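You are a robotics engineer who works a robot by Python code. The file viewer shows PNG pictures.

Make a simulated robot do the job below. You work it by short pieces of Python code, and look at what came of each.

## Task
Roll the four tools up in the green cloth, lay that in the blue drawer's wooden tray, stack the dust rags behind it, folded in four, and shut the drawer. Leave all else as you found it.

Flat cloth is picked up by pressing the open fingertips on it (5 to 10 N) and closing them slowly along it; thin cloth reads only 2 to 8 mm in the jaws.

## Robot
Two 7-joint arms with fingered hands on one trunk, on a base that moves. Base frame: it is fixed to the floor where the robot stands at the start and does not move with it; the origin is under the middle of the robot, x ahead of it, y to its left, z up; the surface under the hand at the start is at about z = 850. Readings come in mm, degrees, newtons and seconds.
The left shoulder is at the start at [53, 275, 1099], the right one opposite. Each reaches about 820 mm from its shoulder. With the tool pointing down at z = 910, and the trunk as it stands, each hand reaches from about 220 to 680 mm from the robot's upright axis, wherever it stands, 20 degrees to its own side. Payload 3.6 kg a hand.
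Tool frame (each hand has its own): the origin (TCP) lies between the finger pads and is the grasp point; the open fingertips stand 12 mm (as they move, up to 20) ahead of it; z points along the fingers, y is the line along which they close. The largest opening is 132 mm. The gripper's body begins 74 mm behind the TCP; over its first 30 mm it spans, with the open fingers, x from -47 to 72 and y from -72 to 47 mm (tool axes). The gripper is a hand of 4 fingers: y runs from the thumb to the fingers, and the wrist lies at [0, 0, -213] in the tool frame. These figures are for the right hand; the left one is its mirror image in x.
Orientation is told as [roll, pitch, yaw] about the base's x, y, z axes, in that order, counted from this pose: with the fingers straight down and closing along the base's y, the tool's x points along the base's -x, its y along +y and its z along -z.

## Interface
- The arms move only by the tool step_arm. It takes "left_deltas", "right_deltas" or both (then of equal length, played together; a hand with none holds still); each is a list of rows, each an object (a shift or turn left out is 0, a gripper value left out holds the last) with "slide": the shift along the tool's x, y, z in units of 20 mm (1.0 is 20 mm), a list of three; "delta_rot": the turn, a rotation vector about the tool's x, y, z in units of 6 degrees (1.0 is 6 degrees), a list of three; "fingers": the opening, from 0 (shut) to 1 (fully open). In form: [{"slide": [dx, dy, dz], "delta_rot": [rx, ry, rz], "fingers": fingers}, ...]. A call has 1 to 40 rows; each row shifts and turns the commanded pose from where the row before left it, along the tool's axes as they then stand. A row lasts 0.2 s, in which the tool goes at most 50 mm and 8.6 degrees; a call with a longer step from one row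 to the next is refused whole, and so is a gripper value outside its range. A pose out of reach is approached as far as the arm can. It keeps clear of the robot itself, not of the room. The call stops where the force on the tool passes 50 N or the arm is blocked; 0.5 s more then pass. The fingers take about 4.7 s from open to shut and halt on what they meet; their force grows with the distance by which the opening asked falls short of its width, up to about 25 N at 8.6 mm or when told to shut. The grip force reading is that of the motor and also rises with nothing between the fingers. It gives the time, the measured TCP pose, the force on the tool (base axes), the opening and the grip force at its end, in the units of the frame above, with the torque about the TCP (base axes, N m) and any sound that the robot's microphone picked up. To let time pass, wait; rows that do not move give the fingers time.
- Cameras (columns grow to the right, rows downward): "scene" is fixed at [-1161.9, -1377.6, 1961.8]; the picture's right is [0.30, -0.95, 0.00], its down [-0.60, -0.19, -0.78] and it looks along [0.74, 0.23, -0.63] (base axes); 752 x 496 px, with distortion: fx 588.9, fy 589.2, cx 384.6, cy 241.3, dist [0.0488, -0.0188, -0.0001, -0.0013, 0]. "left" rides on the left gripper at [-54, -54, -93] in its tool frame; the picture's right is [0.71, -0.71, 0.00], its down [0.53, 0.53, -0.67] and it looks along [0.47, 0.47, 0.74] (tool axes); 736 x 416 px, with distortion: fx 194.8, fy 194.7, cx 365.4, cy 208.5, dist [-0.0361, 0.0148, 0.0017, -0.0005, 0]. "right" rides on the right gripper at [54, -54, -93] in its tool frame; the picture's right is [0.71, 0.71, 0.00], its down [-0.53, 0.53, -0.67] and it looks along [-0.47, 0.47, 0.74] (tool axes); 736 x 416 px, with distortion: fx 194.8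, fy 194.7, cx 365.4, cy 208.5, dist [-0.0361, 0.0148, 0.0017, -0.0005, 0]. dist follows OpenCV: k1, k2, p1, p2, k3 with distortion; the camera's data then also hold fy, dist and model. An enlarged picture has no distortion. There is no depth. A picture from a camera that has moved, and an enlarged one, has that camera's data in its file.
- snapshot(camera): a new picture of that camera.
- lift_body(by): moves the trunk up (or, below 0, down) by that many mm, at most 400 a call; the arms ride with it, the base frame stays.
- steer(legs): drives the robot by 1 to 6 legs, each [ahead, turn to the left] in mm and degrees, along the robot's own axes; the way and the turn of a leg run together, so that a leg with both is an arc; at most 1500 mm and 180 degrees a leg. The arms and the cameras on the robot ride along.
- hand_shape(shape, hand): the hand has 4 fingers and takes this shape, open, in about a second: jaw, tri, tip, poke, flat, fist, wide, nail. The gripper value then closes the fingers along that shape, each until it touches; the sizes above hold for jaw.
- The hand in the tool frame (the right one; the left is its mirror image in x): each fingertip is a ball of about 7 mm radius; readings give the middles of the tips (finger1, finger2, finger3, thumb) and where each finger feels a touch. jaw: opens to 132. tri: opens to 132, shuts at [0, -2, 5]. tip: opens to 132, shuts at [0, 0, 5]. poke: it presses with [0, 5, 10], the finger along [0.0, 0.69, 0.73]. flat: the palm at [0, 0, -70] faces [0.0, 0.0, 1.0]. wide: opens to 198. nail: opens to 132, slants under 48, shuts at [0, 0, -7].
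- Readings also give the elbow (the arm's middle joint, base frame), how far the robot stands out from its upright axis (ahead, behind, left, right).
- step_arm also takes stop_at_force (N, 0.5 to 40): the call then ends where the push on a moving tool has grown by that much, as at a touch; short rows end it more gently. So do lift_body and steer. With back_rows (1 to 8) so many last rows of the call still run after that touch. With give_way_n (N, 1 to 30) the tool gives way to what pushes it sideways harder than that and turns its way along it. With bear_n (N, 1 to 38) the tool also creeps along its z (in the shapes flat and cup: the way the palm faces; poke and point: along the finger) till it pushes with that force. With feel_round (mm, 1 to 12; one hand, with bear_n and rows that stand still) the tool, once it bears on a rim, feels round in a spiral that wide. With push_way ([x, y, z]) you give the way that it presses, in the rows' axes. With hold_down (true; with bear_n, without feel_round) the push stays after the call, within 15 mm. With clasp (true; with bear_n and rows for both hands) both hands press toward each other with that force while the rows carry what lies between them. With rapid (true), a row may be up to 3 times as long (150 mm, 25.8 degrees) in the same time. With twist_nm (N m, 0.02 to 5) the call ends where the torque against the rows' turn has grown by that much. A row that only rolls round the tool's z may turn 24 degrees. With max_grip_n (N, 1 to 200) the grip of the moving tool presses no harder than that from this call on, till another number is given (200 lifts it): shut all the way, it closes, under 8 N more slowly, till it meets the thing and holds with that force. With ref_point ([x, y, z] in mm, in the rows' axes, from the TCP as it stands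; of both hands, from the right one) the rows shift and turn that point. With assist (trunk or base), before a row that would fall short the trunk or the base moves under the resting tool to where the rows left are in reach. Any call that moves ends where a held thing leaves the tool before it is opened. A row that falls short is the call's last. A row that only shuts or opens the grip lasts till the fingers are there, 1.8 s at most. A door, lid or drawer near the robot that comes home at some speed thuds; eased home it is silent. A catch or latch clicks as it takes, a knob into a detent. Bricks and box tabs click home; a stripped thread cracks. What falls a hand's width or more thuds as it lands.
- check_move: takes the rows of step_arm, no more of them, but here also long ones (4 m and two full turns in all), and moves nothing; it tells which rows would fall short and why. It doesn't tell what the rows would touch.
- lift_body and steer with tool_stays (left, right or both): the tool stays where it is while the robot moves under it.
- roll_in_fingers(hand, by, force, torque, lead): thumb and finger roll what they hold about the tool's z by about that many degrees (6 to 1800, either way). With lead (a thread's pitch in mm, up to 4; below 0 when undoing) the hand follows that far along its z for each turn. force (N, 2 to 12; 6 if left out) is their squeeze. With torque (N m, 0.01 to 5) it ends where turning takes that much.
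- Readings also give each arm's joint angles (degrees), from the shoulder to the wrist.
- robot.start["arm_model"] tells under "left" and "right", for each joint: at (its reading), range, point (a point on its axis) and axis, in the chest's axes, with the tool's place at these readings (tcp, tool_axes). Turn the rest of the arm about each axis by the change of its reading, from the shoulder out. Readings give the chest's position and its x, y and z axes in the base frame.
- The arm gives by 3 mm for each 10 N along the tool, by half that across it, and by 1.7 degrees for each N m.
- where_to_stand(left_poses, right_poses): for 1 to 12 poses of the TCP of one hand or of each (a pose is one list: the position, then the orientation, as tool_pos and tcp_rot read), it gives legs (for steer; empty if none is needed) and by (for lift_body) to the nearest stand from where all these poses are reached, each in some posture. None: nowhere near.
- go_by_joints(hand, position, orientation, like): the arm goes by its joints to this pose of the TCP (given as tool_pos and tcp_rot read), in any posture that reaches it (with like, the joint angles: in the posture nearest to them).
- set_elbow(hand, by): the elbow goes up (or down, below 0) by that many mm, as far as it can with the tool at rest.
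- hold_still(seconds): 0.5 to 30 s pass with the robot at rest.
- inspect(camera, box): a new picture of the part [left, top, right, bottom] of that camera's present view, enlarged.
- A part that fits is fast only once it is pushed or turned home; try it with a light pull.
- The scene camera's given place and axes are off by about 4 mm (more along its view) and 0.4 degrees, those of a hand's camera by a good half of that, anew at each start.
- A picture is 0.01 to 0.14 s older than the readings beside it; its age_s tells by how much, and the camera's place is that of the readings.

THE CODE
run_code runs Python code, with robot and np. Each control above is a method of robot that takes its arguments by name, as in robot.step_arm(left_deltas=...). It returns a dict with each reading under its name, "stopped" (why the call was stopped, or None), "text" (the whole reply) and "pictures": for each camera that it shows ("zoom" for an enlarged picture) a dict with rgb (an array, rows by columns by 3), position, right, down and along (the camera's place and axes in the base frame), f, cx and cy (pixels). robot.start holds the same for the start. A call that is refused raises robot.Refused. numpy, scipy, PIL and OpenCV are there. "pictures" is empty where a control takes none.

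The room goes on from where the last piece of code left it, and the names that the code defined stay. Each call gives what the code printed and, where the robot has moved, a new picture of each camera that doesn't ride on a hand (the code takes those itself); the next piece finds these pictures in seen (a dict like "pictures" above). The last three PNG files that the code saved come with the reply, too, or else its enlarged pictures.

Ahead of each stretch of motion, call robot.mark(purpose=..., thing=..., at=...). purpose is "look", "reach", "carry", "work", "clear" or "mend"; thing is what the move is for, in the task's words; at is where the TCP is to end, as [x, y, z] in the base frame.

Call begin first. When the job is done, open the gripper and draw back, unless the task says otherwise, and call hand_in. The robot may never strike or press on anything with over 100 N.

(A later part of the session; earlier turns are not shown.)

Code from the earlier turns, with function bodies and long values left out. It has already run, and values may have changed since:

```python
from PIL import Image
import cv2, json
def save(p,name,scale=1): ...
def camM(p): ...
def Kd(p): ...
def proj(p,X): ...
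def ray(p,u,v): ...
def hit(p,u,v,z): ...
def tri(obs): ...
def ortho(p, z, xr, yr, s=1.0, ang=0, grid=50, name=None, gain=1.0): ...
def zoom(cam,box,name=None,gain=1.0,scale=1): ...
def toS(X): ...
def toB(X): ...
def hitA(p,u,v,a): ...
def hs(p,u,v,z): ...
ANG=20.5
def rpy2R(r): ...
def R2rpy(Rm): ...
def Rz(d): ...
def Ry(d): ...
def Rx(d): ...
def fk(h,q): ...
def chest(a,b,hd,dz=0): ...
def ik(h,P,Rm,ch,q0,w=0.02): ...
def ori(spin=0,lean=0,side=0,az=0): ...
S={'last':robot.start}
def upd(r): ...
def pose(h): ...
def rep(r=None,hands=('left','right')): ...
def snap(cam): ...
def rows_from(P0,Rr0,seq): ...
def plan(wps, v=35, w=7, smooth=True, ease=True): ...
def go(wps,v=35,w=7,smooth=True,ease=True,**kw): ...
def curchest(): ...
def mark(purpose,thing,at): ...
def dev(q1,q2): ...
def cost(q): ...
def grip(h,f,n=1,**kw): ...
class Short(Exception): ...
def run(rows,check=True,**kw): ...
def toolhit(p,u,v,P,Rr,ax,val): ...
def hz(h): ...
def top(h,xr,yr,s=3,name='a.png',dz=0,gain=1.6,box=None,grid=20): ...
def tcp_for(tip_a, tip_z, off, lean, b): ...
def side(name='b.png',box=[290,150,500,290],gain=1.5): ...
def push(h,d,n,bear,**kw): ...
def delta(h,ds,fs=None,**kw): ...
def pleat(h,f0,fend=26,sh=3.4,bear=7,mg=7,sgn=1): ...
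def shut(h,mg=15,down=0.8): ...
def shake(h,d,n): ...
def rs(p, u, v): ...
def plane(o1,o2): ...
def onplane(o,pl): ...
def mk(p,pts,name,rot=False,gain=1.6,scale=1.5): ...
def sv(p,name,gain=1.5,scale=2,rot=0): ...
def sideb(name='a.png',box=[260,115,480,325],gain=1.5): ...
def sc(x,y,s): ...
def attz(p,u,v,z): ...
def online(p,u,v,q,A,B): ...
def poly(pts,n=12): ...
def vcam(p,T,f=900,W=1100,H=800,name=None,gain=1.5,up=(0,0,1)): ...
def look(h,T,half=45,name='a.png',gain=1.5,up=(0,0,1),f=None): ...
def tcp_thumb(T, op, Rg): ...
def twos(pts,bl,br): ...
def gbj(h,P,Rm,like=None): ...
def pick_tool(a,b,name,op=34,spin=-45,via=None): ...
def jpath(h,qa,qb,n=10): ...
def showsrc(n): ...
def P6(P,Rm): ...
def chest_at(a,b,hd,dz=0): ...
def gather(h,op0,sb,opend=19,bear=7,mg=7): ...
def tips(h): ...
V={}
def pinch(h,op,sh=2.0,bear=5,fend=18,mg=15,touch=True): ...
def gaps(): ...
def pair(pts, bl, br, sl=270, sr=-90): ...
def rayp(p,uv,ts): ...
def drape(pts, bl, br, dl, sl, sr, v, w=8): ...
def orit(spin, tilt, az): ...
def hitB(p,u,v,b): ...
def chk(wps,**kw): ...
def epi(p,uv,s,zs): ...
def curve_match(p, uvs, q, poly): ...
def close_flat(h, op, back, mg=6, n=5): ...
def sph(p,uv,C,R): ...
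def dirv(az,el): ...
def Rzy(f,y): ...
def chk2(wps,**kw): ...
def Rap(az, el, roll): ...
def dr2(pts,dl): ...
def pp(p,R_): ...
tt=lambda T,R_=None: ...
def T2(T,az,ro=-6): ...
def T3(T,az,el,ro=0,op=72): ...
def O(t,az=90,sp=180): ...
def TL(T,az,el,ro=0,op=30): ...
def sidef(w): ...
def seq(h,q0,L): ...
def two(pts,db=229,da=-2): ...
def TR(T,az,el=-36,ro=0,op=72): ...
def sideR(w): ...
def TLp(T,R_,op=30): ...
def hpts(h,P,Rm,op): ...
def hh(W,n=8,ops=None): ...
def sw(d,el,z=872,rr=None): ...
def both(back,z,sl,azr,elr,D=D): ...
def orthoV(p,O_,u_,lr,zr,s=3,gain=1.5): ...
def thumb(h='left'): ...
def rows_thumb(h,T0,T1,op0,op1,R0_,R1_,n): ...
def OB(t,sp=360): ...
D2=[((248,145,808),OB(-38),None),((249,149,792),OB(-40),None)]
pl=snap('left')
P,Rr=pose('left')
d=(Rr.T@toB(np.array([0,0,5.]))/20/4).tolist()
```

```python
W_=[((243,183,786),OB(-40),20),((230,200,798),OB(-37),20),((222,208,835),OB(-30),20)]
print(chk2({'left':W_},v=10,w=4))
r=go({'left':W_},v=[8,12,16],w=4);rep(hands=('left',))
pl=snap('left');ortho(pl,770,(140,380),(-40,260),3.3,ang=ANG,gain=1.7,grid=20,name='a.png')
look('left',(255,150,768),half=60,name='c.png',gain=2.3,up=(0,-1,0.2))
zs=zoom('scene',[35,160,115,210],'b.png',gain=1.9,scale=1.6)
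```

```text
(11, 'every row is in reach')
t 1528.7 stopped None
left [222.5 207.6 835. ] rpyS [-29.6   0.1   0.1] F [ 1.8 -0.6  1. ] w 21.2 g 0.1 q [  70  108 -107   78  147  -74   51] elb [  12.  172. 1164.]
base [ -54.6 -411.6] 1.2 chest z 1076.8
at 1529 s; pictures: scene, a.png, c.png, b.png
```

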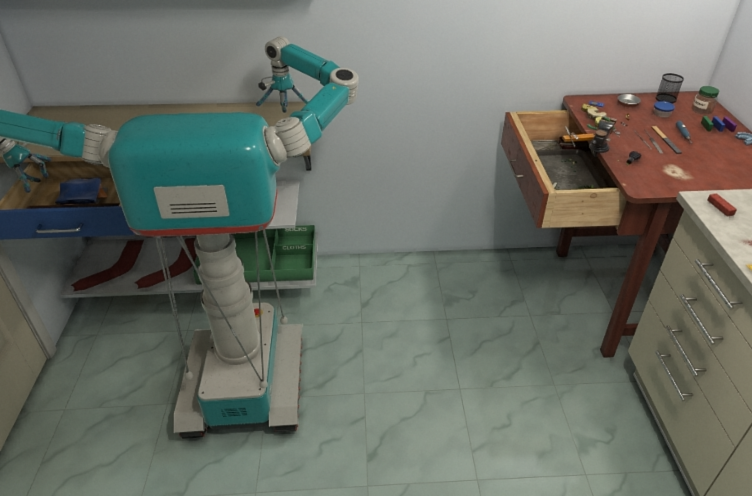

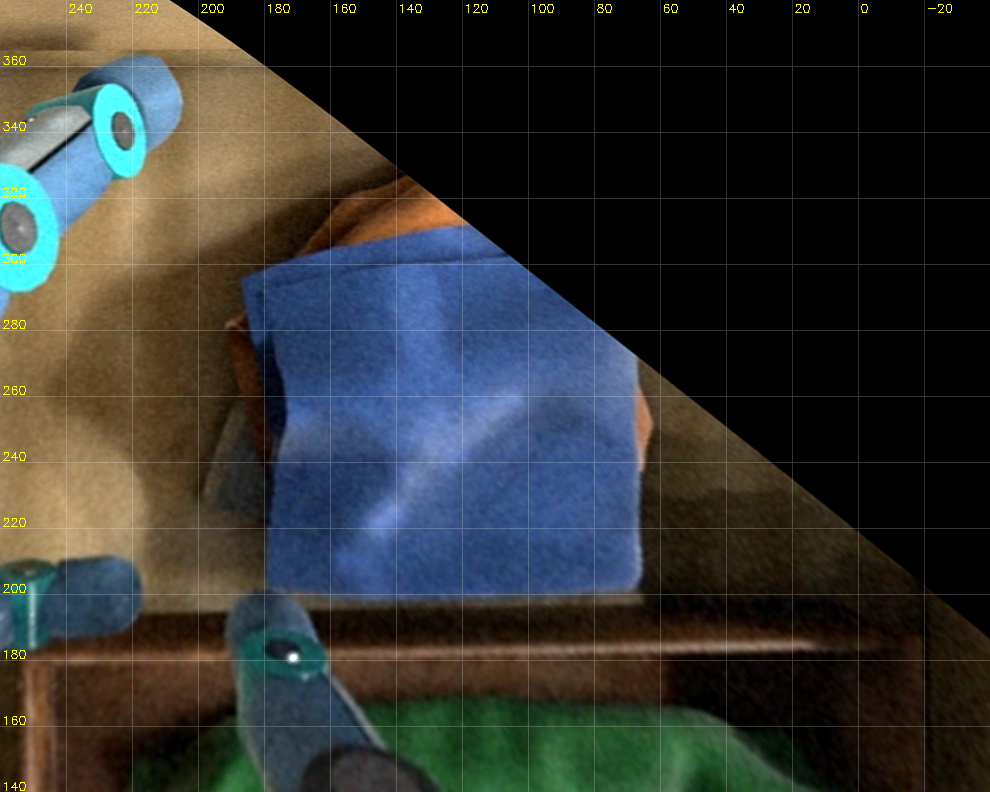

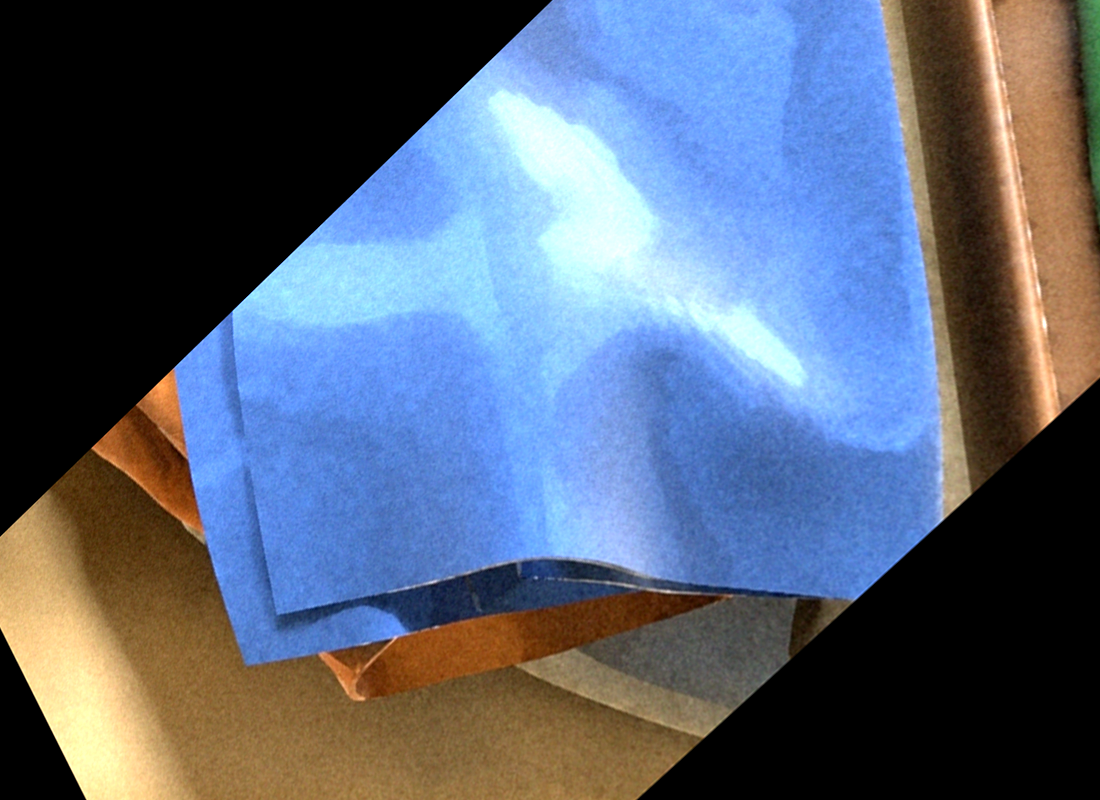

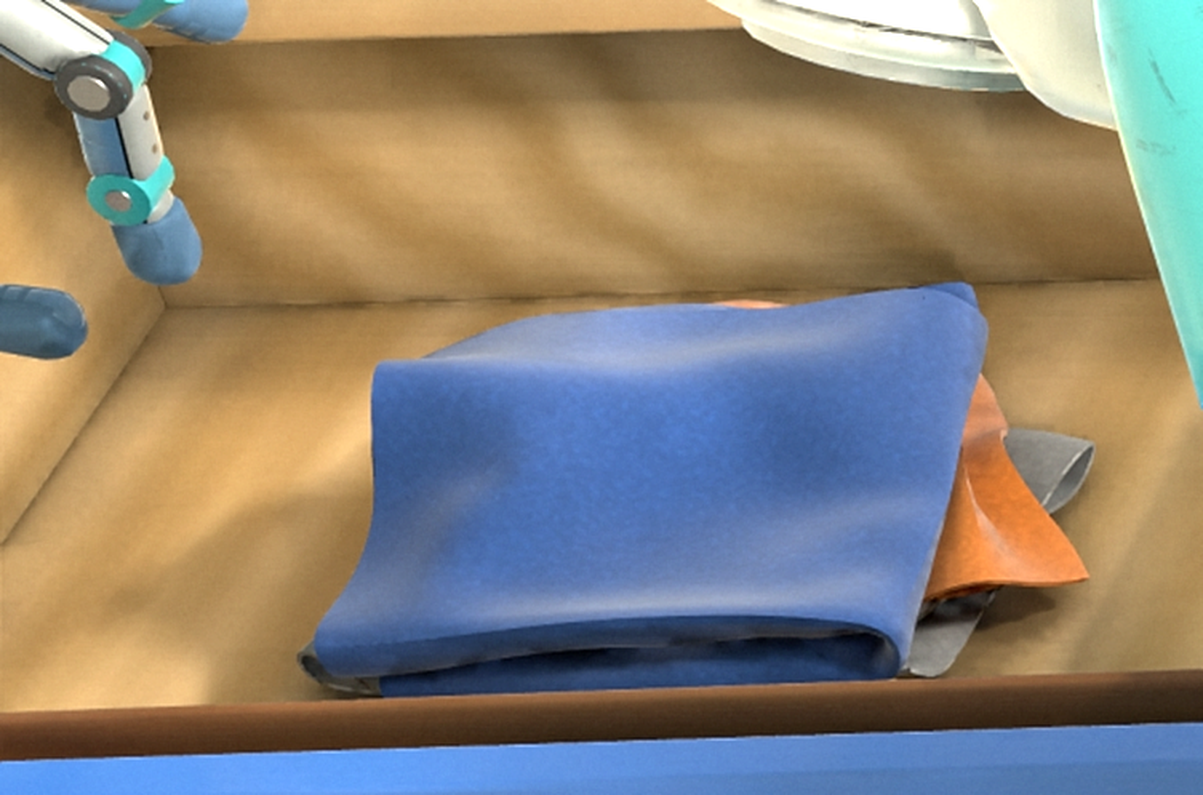

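```python
def line_pt(C1,P1,C2,d2):
    C1=np.array(C1,float);d1=np.array(P1,float)-C1;d1/=np.linalg.norm(d1)
    A=np.stack([d1,-d2],1);t=np.linalg.lstsq(A,C2-C1,rcond=None)[0];X1=C1+t[0]*d1;X2=C2+t[1]*d2;return X1.round(1),np.linalg.norm(X1-X2).round(1)
def sray(z,u_,v_):
    d=np.array(z['along'])+np.array(z['right'])*(u_-z['cx'])/z['f']+np.array(z['down'])*(v_-z['cy'])/z['f'];d=toS(d);return toS(np.array(z['position'],float)),d/np.linalg.norm(d)
print('spine far corner',line_pt((302.2,166.9,898.7),(319,76,770),*sray(zs,968/1.6,284/1.6)))
print('spine top corner',line_pt((302.2,166.9,898.7),(307,67,770),*sray(zs,986/1.6,320/1.6)))
C=toS(pl['position'])
print('ridge at end',line_pt(C,(256,173,770),*sray(zs,375/1.6,364/1.6)))
print('front end corner',line_pt(C,(201,179,770),*sray(zs,318/1.6,650/1.6)))
print('front spine corner',line_pt(C,(203,66,770),*sray(zs,908/1.6,655/1.6)))
```

```text
spine far corner (array([320.2,  69.5, 760.8]), np.float64(5.6))
spine top corner (array([307.3,  59.9, 760.8]), np.float64(3.3))
ridge at end (array([257.9, 176.2, 786.7]), np.float64(2.8))
front end corner (array([193.3, 176.2, 752.4]), np.float64(1.8))
front spine corner (array([192.6,  46. , 745.4]), np.float64(2.5))
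at 1529 s; pictures: none, as the robot has not moved
```

```python
ch=curchest();q0=S['last']['left_joint angles']
for az in (0,25,45):
  for b in (98,):
    print('az',az)
    seq('left',q0,[((190,190,900),ori(350),'up'),((90,140,905),Rap(az+20,-72,0),'m'),((15,b,870),Rap(az,-48,0),'pre'),((15,b,803),Rap(az,-40,0),'s'),((120,b,803),Rap(az,-38,0),'1'),((230,b,803),Rap(az*0.6,-36,0),'2'),((330,b,803),Rap(az*0.4,-34,0),'e')])
zoom('scene',[0,190,330,310],'a.png',gain=1.5,scale=1.6)
Image.fromarray(np.clip(pl['rgb']*1.7,0,255).astype(np.uint8)).resize((1472,832)).save('b.png')
```

```text
az 0
up (190, 190, 900) [ 72. 127. -89. 114. 107. -69.  77.] 0.0 [ -81.  149. 1207.]
m (90, 140, 905) [ 61. 144. -90. 138.  95. -49.  27.] 51.9 [-147.   98. 1249.]
pre (15, 98, 870) [  14.  144. -122.  141.   68.   52.   -1.] 1.5 [ -68.   77. 1310.]
s (15, 98, 803) [  16.  119. -130.  133.   81.   70.  -18.] 0.0 [ -50.  156. 1206.]
1 (120, 98, 803) [  26.  123. -116.  138.   95.   52.  -20.] 0.0 [ -54.  149. 1219.]
2 (230, 98, 803) [  37.  118. -103.  135.  119.   39.  -31.] 0.0 [ -38.  162. 1194.]
e (330, 98, 803) [ 47. 108. -96. 126. 140.  32. -43.] 0.0 [   1.  175. 1156.]
az 25
up (190, 190, 900) [ 72. 127. -89. 114. 107. -69.  77.] 0.0 [ -81.  149. 1207.]
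m (90, 140, 905) [ 66. 144. -90. 141.  87. -57.  60.] 41.8 [-153.  101. 1239.]
pre (15, 98, 870) [  28.  144. -137.  141.   77.   51.    4.] 39.7 [-109.   78. 1296.]
s (15, 98, 803) [  27.  112. -144.  141.  100.   83.  -21.] 11.8 [ -44.  170. 1171.]
1 (120, 98, 803) [  53.  118. -144.  141.  115.   64.  -26.] 28.4 [ -57.  164. 1183.]
2 (230, 98, 803) [  75.  116. -139.  141.  141.   50.  -47.] 0.1 [ -44.  168. 1171.]
e (330, 98, 803) [  82.  104. -133.  130.  151.   44.  -48.] 0.0 [  25.  172. 1158.]
az 45
up (190, 190, 900) [ 72. 127. -89. 114. 107. -69.  77.] 0.0 [ -81.  149. 1207.]
m (90, 140, 905) [ 69. 144. -90. 141.  87. -63.  80.] 31.9 [-156.  103. 1233.]
pre (15, 98, 870) [  46.  144. -144.  141.  -77.  -42.  169.] 83.3 [-147.   86. 1265.]
s (15, 98, 803) [  25.   98. -144.  141.  -65. -102.  167.] 44.1 [ -17.  184. 1102.]
1 (120, 98, 803) [  51.   97. -144.  141.  -45.  -94.  161.] 58.9 [  25.  180. 1109.]
2 (230, 98, 803) [  79.  108. -144.  141.  -30.  -63.  138.] 16.2 [  -1.  173. 1159.]
e (330, 98, 803) [  87.  100. -139.  132.  -20.  -55.  133.] 0.0 [  50.  168. 1158.]
at 1529 s; pictures: a.png, b.png
```

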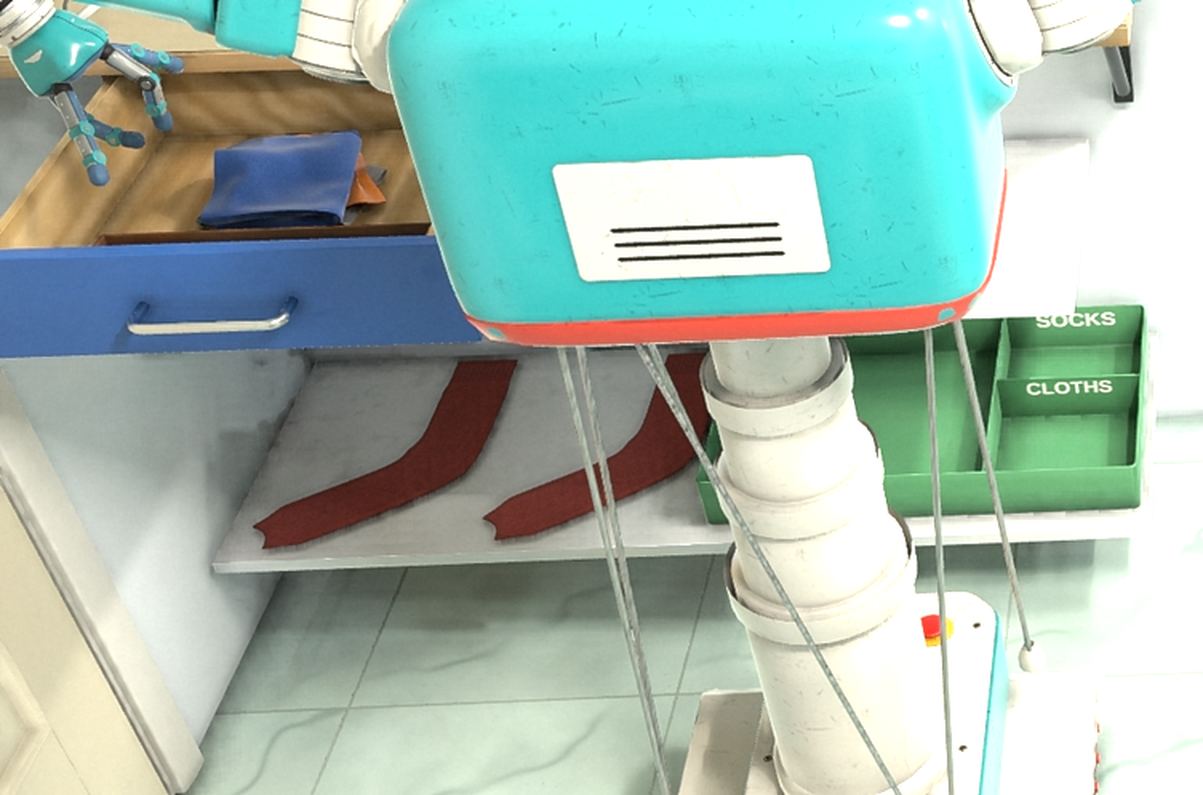

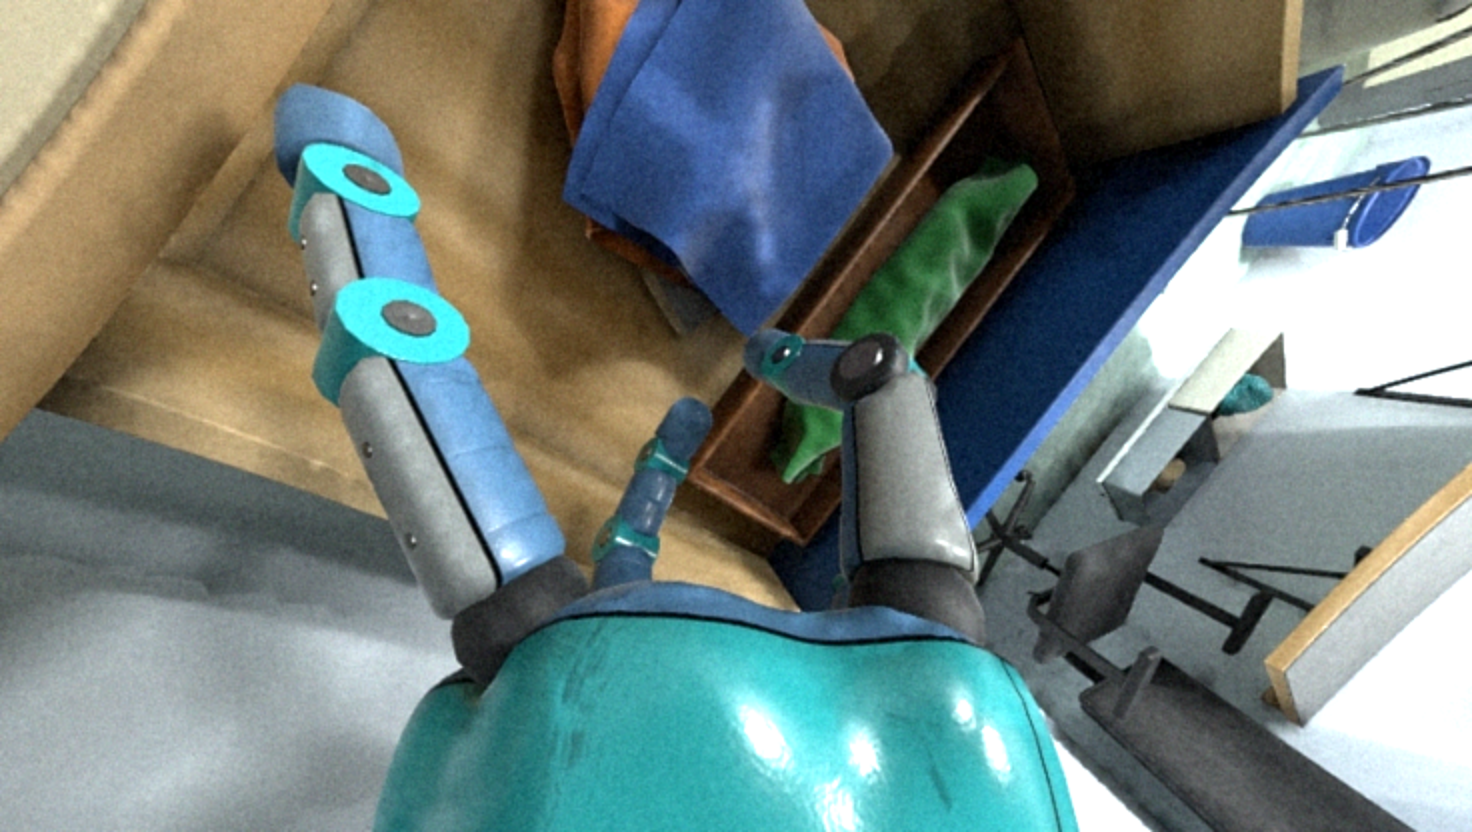

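```python
st=robot.start['pictures'];print(list(st))
im=st['scene']['rgb'];Image.fromarray(np.clip(im[60:330,0:380]*1.4,0,255).astype(np.uint8)).resize((1520,1080),Image.LANCZOS).save('a.png')
Image.fromarray(np.clip(np.vstack([st['left']['rgb'],st['right']['rgb']])*1.3,0,255).astype(np.uint8)).save('b.png')
print([k for k in V][:80])
```

```text
['scene', 'right', 'left']
['or1', 'bl1', 'sc1', 'gr1', 'gr2', 'g3', 'g4', 'h1', 'r', 'l', 's', 'r2', 'l2', 'r3', 'r4', 'r5', 'r6', 'r7', 'r8', 'l8', 'r9', 'l9', 'r10', 'l10', 'r11', 'l11', 'r12', 'l12', 'r13', 'l13', 'r14', 'r15', 'l15', 'r16', 'l16', 'r17', 'l17', 'r18', 'l18', 'r19', 'l19', 'r19t', 'r20', 'l20', 'r21', 'l21', 'r22', 'l22', 'r23', 'l23', 'l24', 's24', 'l25', 's25', 'l26', 's26', 'l27', 's27', 'l28', 's28', 's29', 's30', 's31', 'l31', 's32', 'o2', 's33', 'o2z', 'o3', 's34', 'o4', 'o5', 'o6', 's35', 'o7', 'o7l', 'o8', 'o9', 'o9l', 's36']
at 1529 s; pictures: a.png, b.png
```

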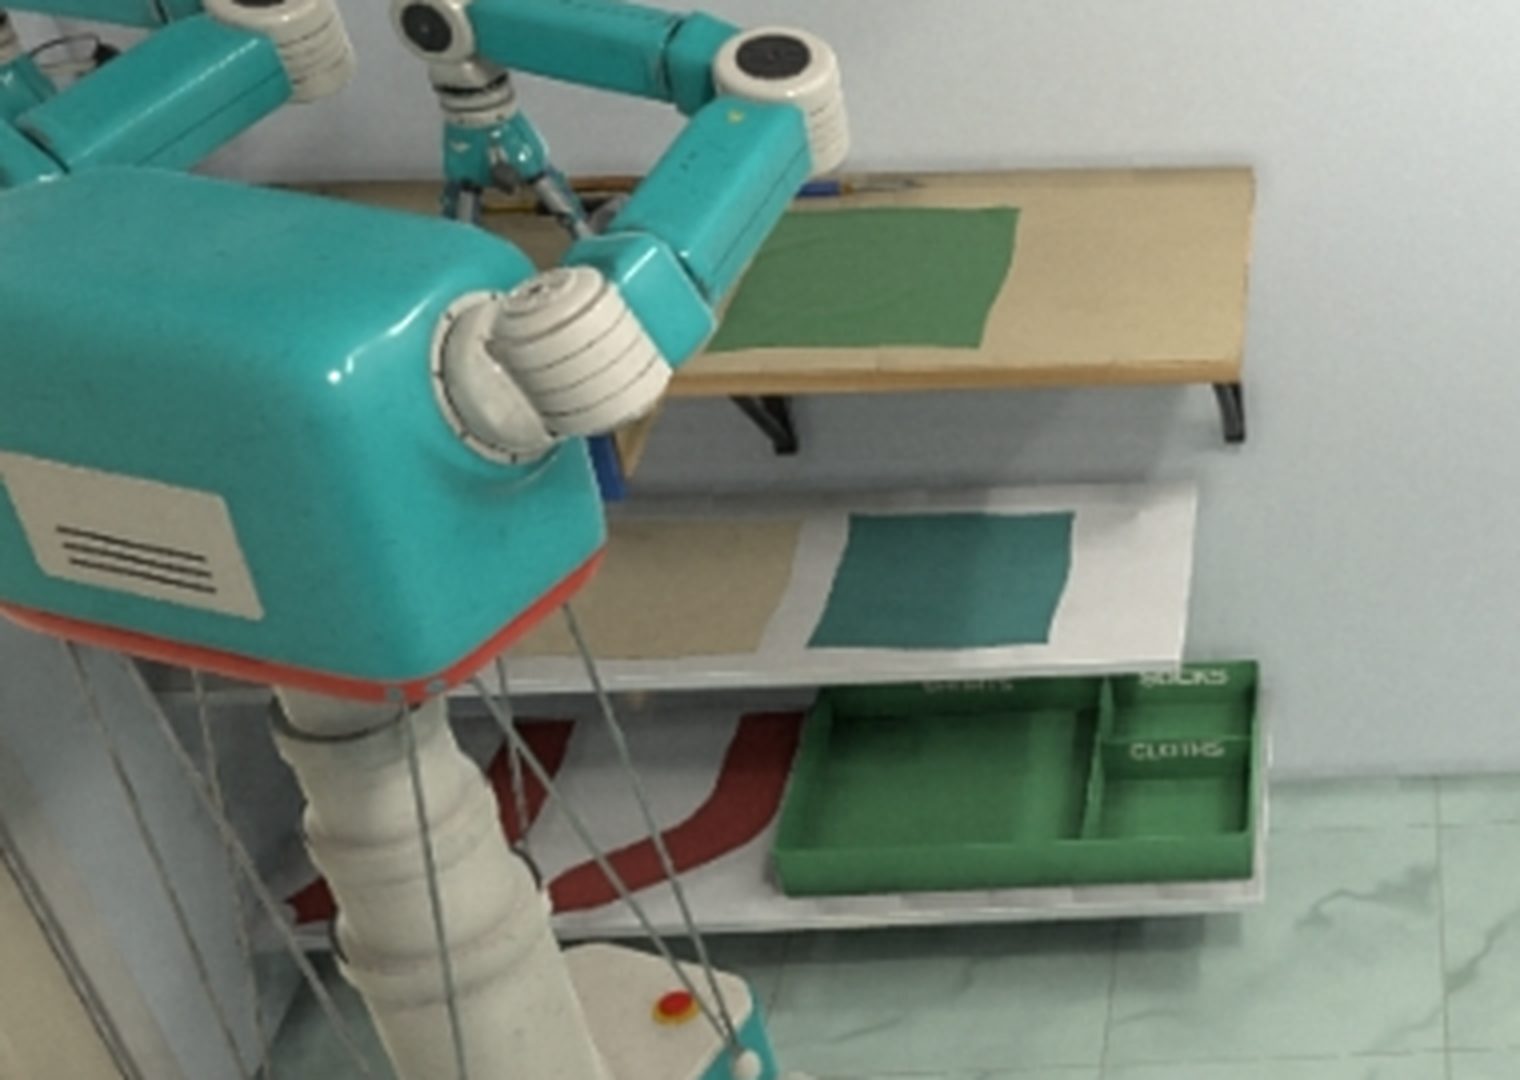

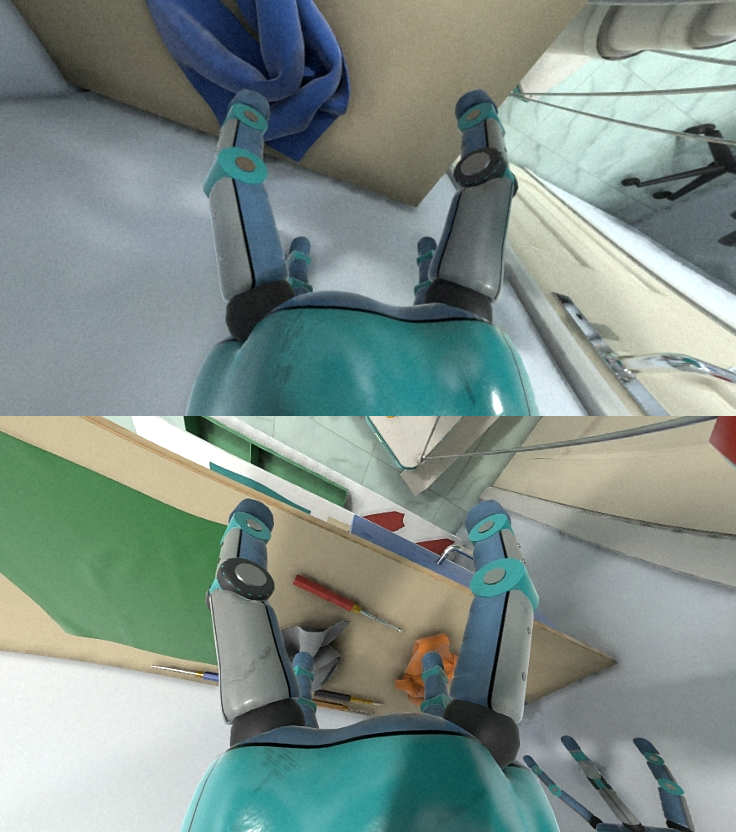

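```python
ch=curchest();q0=S['last']['left_joint angles']
def mk(b,az,e0):
    return [((200,212,880),orit(340,28,-75),0),((110,215,885),orit(300,30,-50),0),((25,b+25,872),Rap(az-10,e0-8,0),0),((10,b,810),Rap(az,e0,0),0),((120,b,803),Rap(az,-40,0),0),((230,b,803),Rap(az*0.5,-36,0),0),((332,b,803),Rap(0,-34,0),0)]
for b,az,e0 in ((150,0,-42),(150,-6,-42),(180,0,-42)):
    W_=mk(b,az,e0);print(b,az,e0,chk2({'left':W_},v=25,w=7))
seq('left',q0,[(w[0],w[1],i) for i,w in enumerate(mk(150,0,-42))])
```

```text
150 0 -42 (34, 'every row is in reach')
150 -6 -42 (35, 'every row is in reach')
180 0 -42 (34, 'every row is in reach')
0 (200, 212, 880) [  74.  119. -105.   87.  144.  -72.   31.] 0.0 [ -46.  163. 1187.]
1 (110, 215, 885) [  87.  142. -117.   99.  138.  -67.  -17.] 0.0 [-164.  124. 1178.]
2 (25, 175, 872) [  62.  144. -121.  111.  161.  -42.  -91.] 76.2 [-159.  100. 1235.]
3 (10, 150, 810) [  65.  144. -134.  127.  161.   -9.  -88.] 89.3 [-168.  100. 1225.]
4 (120, 150, 803) [  82.  144. -139.  129.  161.   -2.  -87.] 39.1 [-179.  112. 1183.]
5 (230, 150, 803) [  86.  127. -144.  124.  101.   22.  -19.] 0.1 [ -99.  156. 1172.]
6 (332, 150, 803) [  89.  109. -141.  116.  120.   26.  -24.] 0.0 [  -1.  172. 1165.]
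at 1529 s; pictures: scene
```

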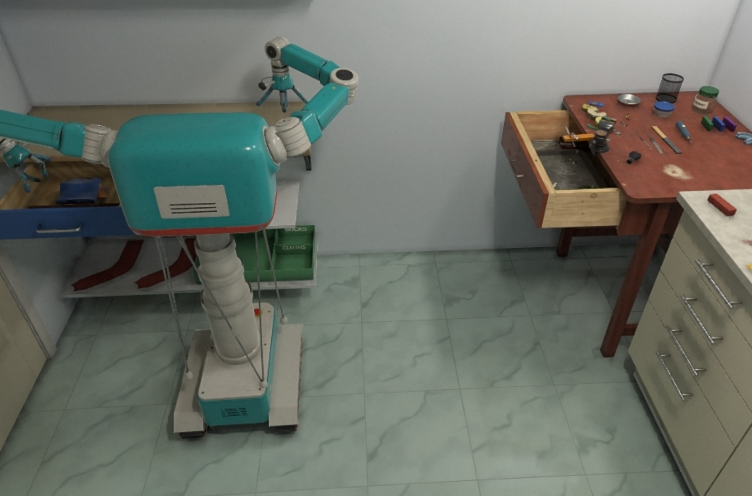

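```python
W_=[((198,205,880),orit(340,22,-75),0),((110,200,886),orit(300,28,-45),0),((22,168,872),Rap(-8,-50,0),0),((10,145,806),Rap(0,-42,0),0)]
W2=[((120,145,803),Rap(0,-40,0),0),((230,145,803),Rap(0,-36,0),0),((332,145,803),Rap(0,-34,0),0)]
print(chk2({'left':W_+W2},v=25,w=7))
mark('reach','blue drawer (its front)',(10,145,806))
r=go({'left':W_},v=[25,25,25,16],w=7,max_grip_n=6);rep(hands=('left',));tips('left')
pl=snap('left');Image.fromarray(np.clip(pl['rgb']*1.6,0,255).astype(np.uint8)).resize((1104,624)).save('a.png')
zs=zoom('scene',[0,140,160,260],'b.png',gain=1.7,scale=1.4)
```

```text
(34, 'every row is in reach')
t 1536.6 stopped None
left [  9.6 144.7 805.6] rpyS [ 48.3  -0.2 -89.8] F [ 1.8 -0.8  0.6] w 0.7 g 3.0 q [-46   5  70 126  92 -81 -55] elb [-273. -107.  876.]
base [ -54.7 -411.7] 1.2 chest z 1078.6
left tips [[-90.1, 0.7, -4.3], [0.4, 5.9, 5.1], [91.0, 0.5, -3.8], [-0.2, -4.2, 3.6]] w 0.7 g 3.0 None
at 1537 s; pictures: scene, a.png, b.png
```

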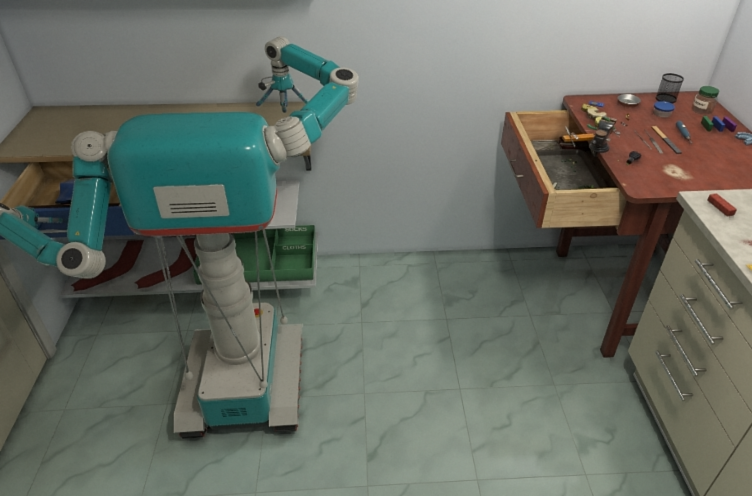

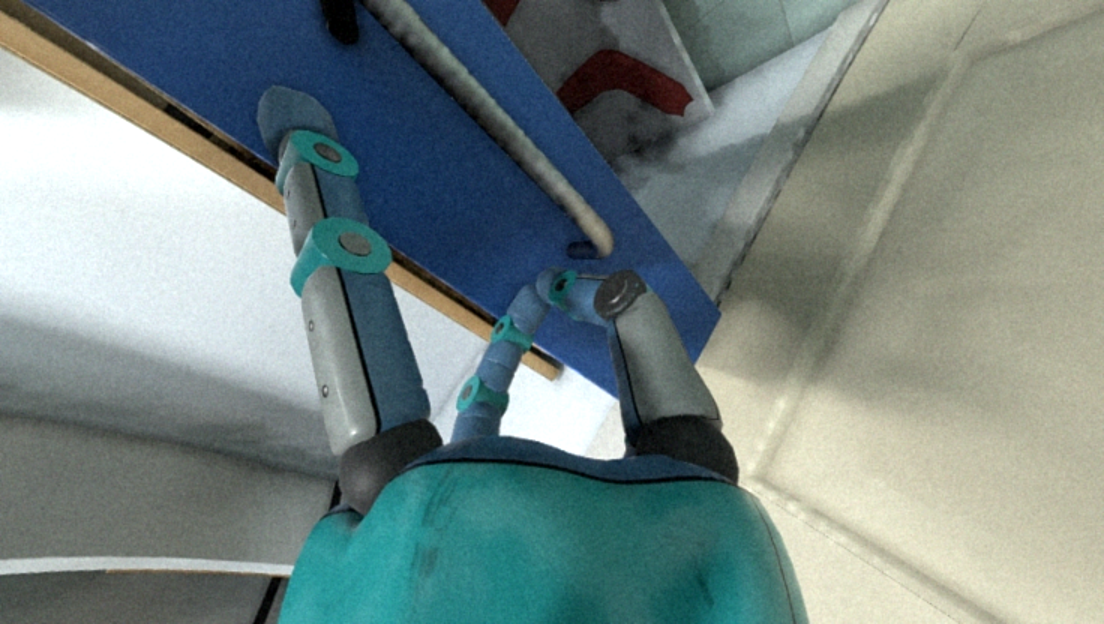

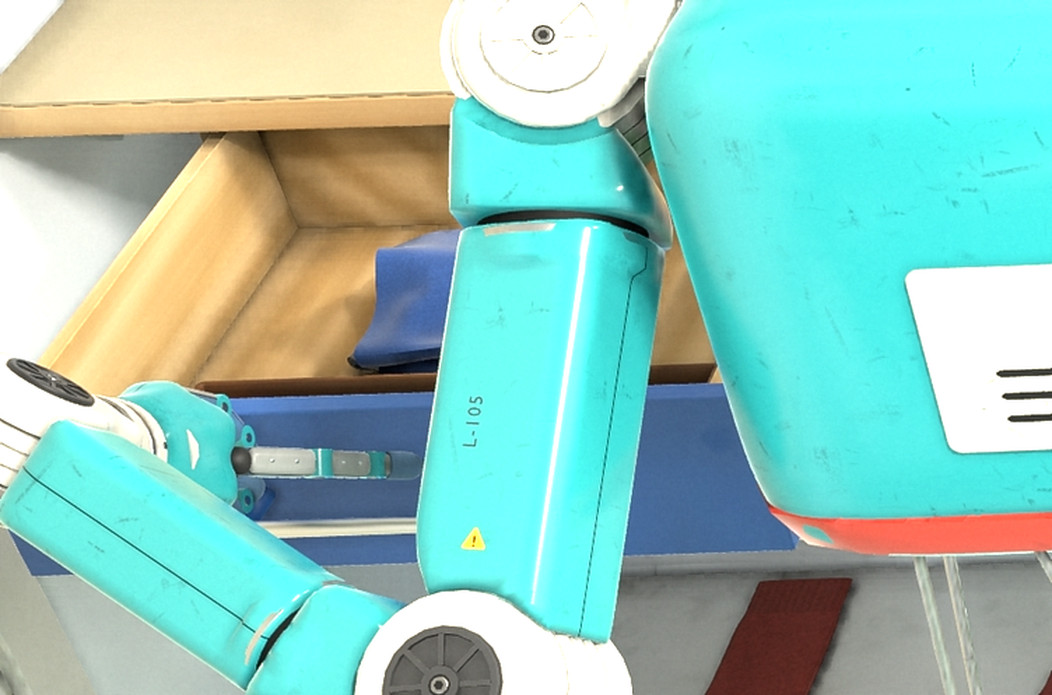

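```python
mark('work','blue drawer (push it shut)',(330,145,803))
W2=[((32,145,804),Rap(0,-41.5,0),None),((120,145,803),Rap(0,-39,0),None),((230,145,803),Rap(0,-36,0),None),((290,145,803),Rap(0,-34,0),None),((308,145,803),Rap(0,-34,0),None)]
print(chk2({'left':W2},v=[6,13,15,12,6],w=4))
r=go({'left':W2},v=[6,13,15,12,6],w=4);rep(hands=('left',));tips('left')
r=delta('left',[[2.5,0,0]]*18,stop_at_force=8);rep(hands=('left',));tips('left');print(r['text'][:600])
pl=snap('left');Image.fromarray(np.clip(pl['rgb']*1.6,0,255).astype(np.uint8)).resize((1104,624)).save('a.png')
zs=zoom('scene',[0,120,160,240],'b.png',gain=1.7,scale=1.4)
```

```text
(27, 'every row is in reach')
t 1542.4 stopped None
left [306.1 144.8 803.4] rpyS [ 55.9   0.2 -89.9] F [-2.3  0.5  1.2] w 4.3 g 3.1 q [-10  20  44 120  55 -72 -28] elb [-85.  -2. 796.]
base [ -54.7 -411.7] 1.2 chest z 1077.2
left_touch [None, [0.1, 21.1, -0.4], None, None]
left tips [[-90.1, 0.7, -4.3], [-0.1, 3.7, 2.2], [91.0, 0.5, -3.8], [-0.4, -5.8, 3.8]] w 4.3 g 3.1 [None, [0.1, 21.1, -0.4], None, None]
t 1545.7 stopped stopped in row 14 (left hand): the force on the tool changed by as much as was asked; the commanded pose now lies on the row's line, as far along as the tool got
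left [334.3 145.1 803. ] rpyS [ 56.1   0.2 -89.9] F [-3.2 -0.7  1.5] w 5.4 g 3.0 q [ -6  21  42 117  52 -72 -27] elb [-59.   3. 794.]
base [ -54.7 -411.7] 1.2 chest z 1076.9
left_touch [None, [-0.1, 23.2, -3.1], None, None]
left tips [[-90.1, 0.7, -4.3], [0.0, 2.9, 1.8], [91.0, 0.5, -3.8], [0.3, -7.2, 3.6]] w 5.4 g 3.0 [None, [-0.1, 23.2, -3.1], None, None]
time_s: 1545.7
left_tool_pos: [262.3, 253.0, 803.0]
left_tcp_rot: [56.1, 0.2, -69.4]
left_force: [-2.7, -1.8, 1.5]
left_wrist_torque: [0.0, 0.12, 0.12]
left_gripper_width: 5.4
left_grasp_force: 3.0
left_shape: tip
left_fingertips: [[-90.1, 0.7, -4.3], [0.0, 2.9, 1.8], [91.0, 0.5, -3.8], [0.3, -7.2, 3.6]]
left_touch: [-, [-0.1, 23.2, -3.1], -, -]
left_joint angles: [-5.9, 21.2, 42.1, 116.9, 52.1, -71.5, -26.9]
left_elbow: [-56.0, -17.9, 794.0]
right_tool_pos: [638.3, -424.1, 980.9]
right_tcp_rot: [0.2, -0.1, -69.6]
right_force: [-0.6, -0.2, 1.1]
right_wrist_torque: [0.05, -0.1, 0.01]
right_grip
at 1546 s; pictures: scene, a.png, b.png
```

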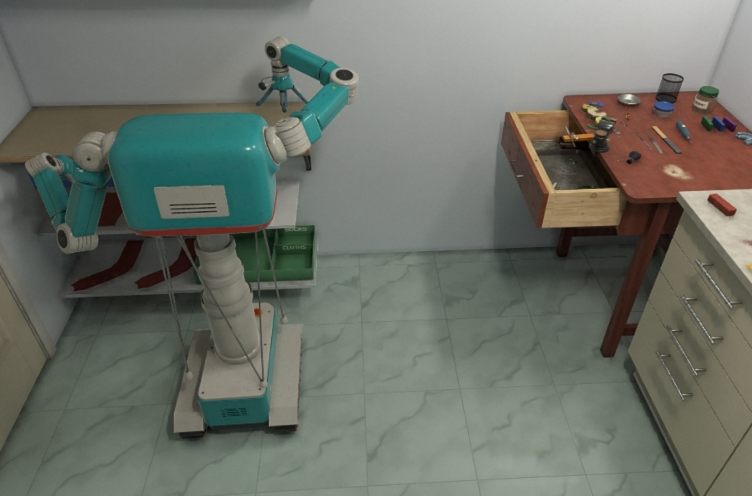

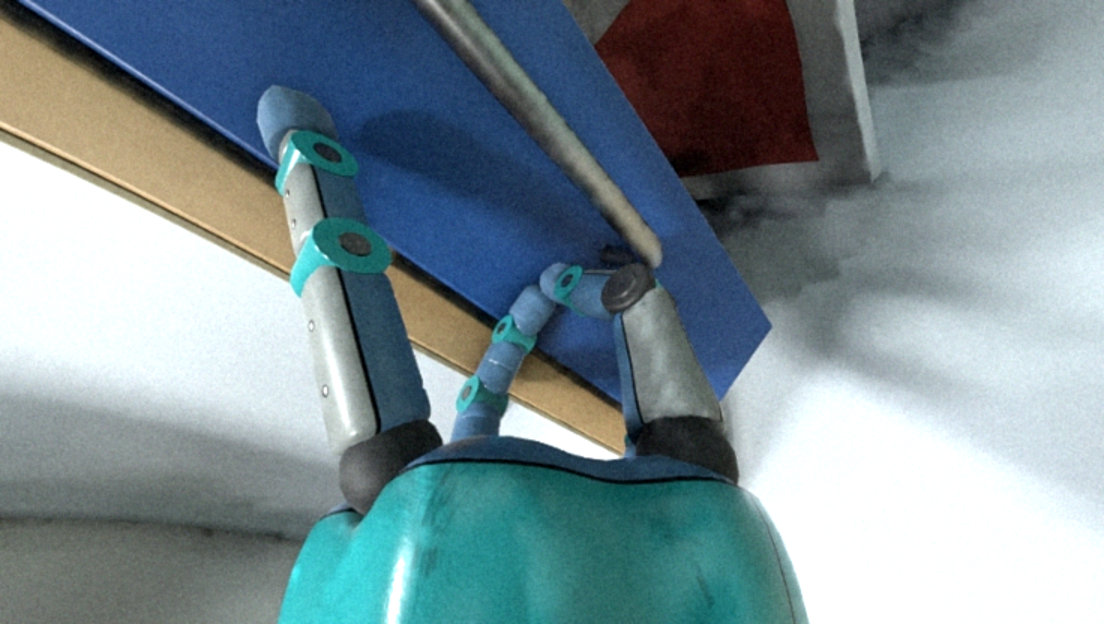

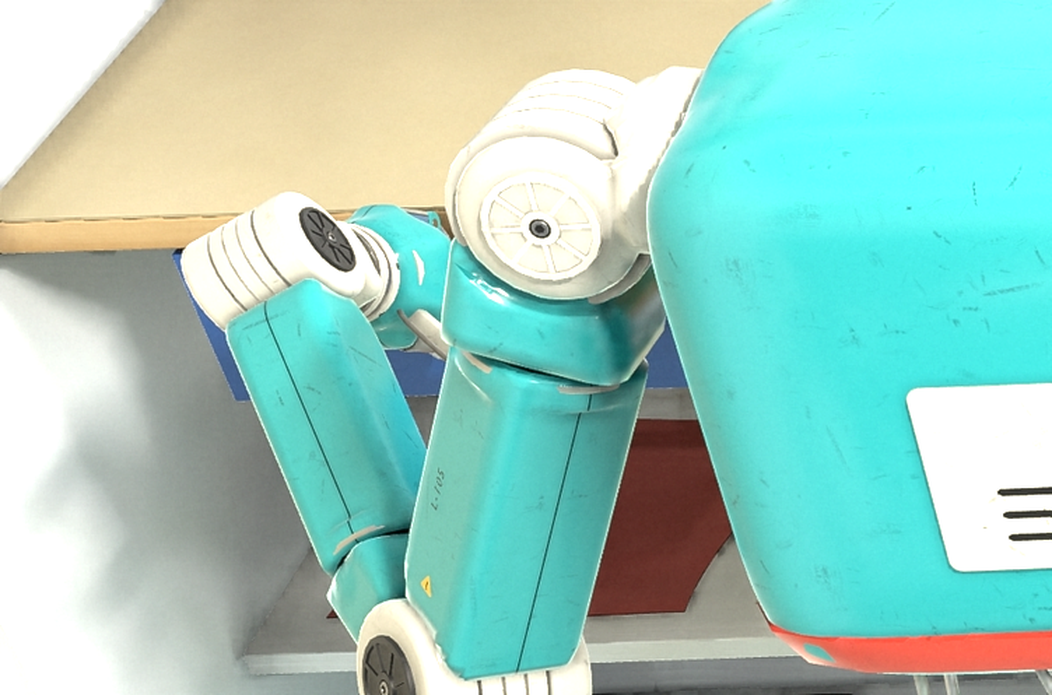

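```python
ims=[]
for k in V:
    p=V[k]
    if isinstance(p,dict) and 'position' in p and np.linalg.norm(np.array(p['position'])-np.array([-1161.9,-1377.6,1961.8]))<20: print(k,p['rgb'].shape,round(p['f']))
pl=snap('left')
look('left',(345,110,822),half=60,name='a.png',gain=2.0)
# edges seen from the hand camera
C=toS(pl['position']);print(C)
def orthoA(p,a,br,zr,s=4,gain=1.8):
    b=np.arange(br[1],br[0],-1/s);z=np.arange(zr[1],zr[0],-1/s);Zz,Bb=np.meshgrid(z,b,indexing='ij')
    X=np.stack([np.full(Zz.shape,float(a)),Bb,Zz],-1)
    uv=np.asarray(proj(p,toB(X).reshape(-1,3))).reshape(Bb.shape+(2,)).astype(np.float32)
    im=cv2.remap(p['rgb'],uv[...,0],uv[...,1],cv2.INTER_CUBIC);im=np.clip(im*gain,0,255).astype(np.uint8)
    for g in range(int(np.ceil(zr[0]/10)*10),int(zr[1]),10):
        r_=int((zr[1]-g)*s);cv2.line(im,(0,r_),(15,r_),(255,255,0),1);cv2.putText(im,str(g),(16,r_+3),0,0.4,(255,255,0),1)
    for g in range(int(np.ceil(br[0]/20)*20),int(br[1]),20):
        c_=int((br[1]-g)*s);cv2.line(im,(c_,0),(c_,12),(255,255,0),1);cv2.putText(im,str(g),(c_-8,24),0,0.4,(255,255,0),1)
    return im
Image.fromarray(orthoA(pl,345,(-20,330),(690,870),3.5)).save('b.png')
```

```text
sc1 (497, 752, 3) 3821
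s (497, 752, 3) 2891
s24 (497, 752, 3) 2271
s25 (497, 752, 3) 2953
s26 (497, 752, 3) 2953
s27 (497, 752, 3) 2953
s28 (497, 752, 3) 4547
s29 (497, 752, 3) 2953
s30 (497, 752, 3) 4547
s31 (497, 752, 3) 4547
s32 (497, 752, 3) 3522
s33 (497, 752, 3) 3522
s34 (497, 752, 3) 4157
s35 (497, 752, 3) 2775
s36 (497, 752, 3) 2946
s37 (497, 752, 3) 2943
s38 (497, 752, 3) 3101
s39 (497, 752, 3) 4530
s40 (497, 752, 3) 3465
s41 (497, 752, 3) 2943
s42 (497, 752, 3) 3201
s43 (497, 752, 3) 3201
s44 (497, 752, 3) 3199
s45 (497, 752, 3) 3199
s46 (497, 752, 3) 3670
sc2 (497, 752, 3) 4536
sc4 (497, 752, 3) 2948
b9s (497, 752, 3) 2240
b11s (497, 752, 3) 2678
b12s (497, 752, 3) 4478
b14s (497, 752, 3) 2678
b15s (497, 752, 3) 2678
[227.   90.3 810.8]
at 1546 s; pictures: a.png, b.png
```

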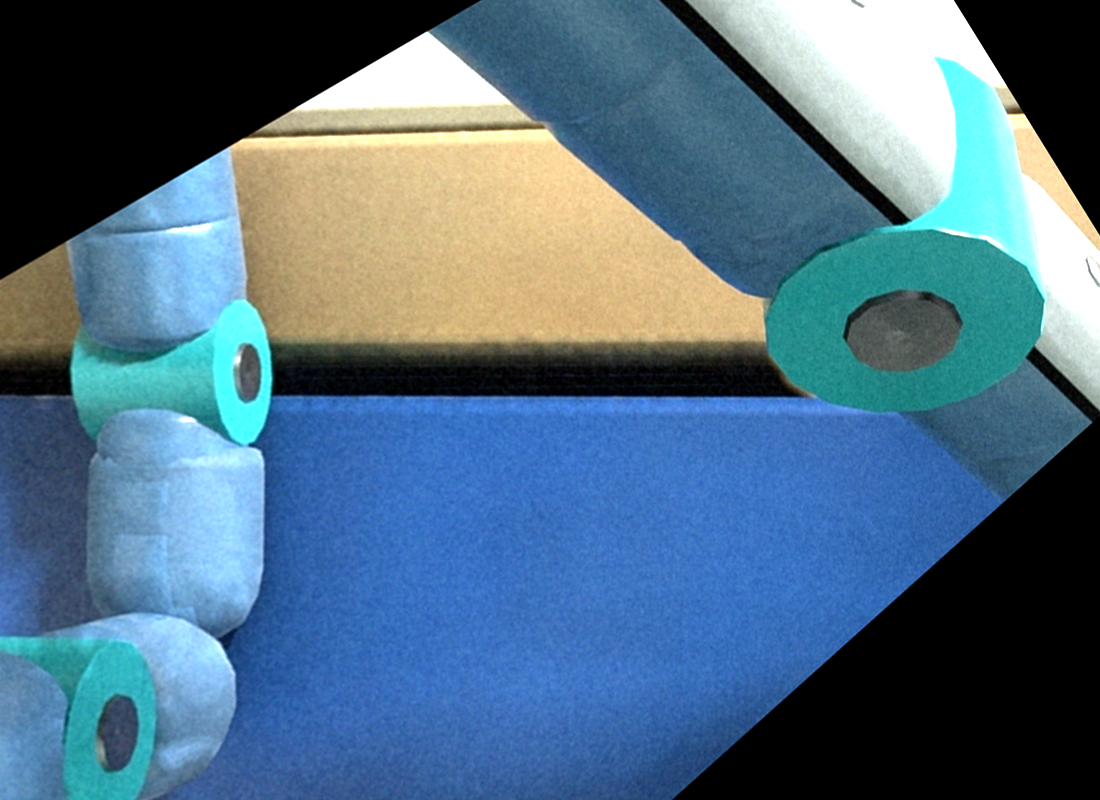

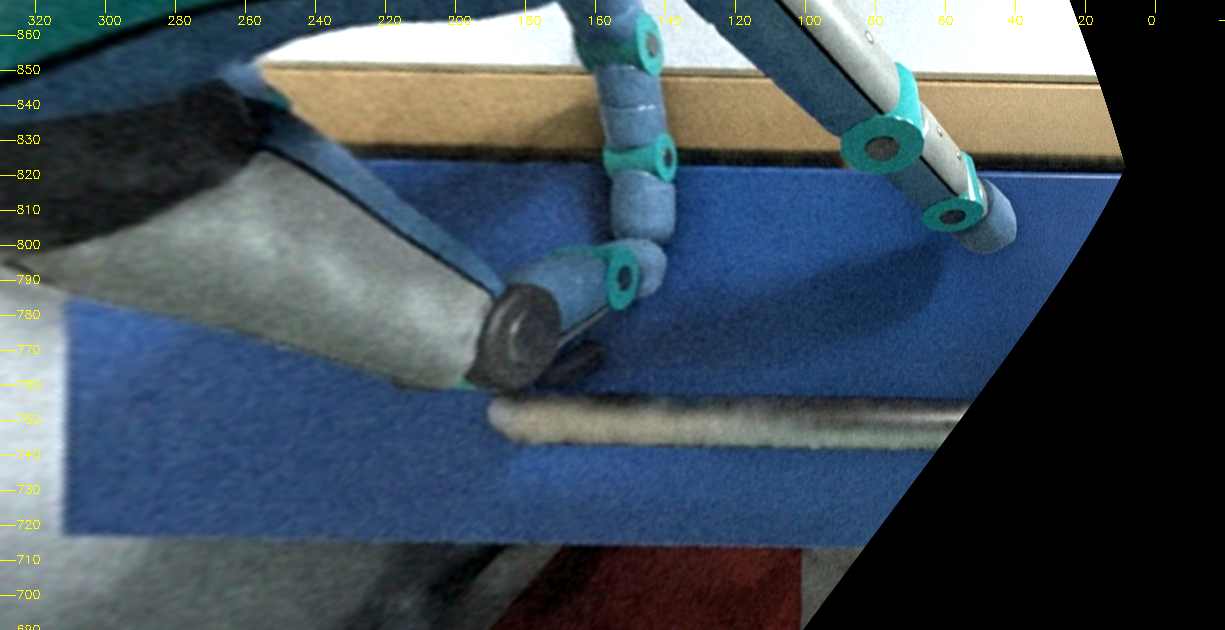

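```python
mark('work','blue drawer (press it home)',(336,145,797))
r=go({'left':[((330,145,801),Rap(0,-31,0),None),((329,145,797),Rap(0,-26,0),None)]},v=4,w=3);rep(hands=('left',))
r=delta('left',[[1.5,0,0]]*14,stop_at_force=9);rep(hands=('left',));tips('left')
pl2=snap('left');print(toS(pl2['position']))
look('left',(345,110,822),half=60,name='a.png',gain=2.0)
Image.fromarray(orthoA(pl2,345,(-20,330),(690,870),3.5)).save('b.png')
```

```text
t 1547.0 stopped None
left [330.5 144.1 796.4] rpyS [ 63.7  -0.3 -90.5] F [ 1.5 -0.7  1.1] w 3.6 g 2.3 q [ -8  17  44 115  59 -64 -36] elb [-73. -20. 787.]
base [ -54.7 -411.7] 1.2 chest z 1076.9
t 1549.7 stopped stopped in row 11 (left hand): the force on the tool changed by as much as was asked; the commanded pose now lies on the row's line, as far along as the tool got
left [339.6 144.5 797.6] rpyS [ 63.7  -0.2 -90.4] F [-2.7 -1.5  2.1] w 0.0 g 6.0 q [ -7  17  43 114  58 -63 -35] elb [-65. -17. 787.]
base [ -54.7 -411.7] 1.2 chest z 1076.9
left tips [[-82.6, 0.7, -0.3], [-0.1, 1.5, 2.5], [81.3, -0.2, 0.4], [0.0, -6.8, 7.0]] w 0.0 g 6.0 None
[231.6  90.7 791.1]
at 1550 s; pictures: scene, a.png, b.png
```

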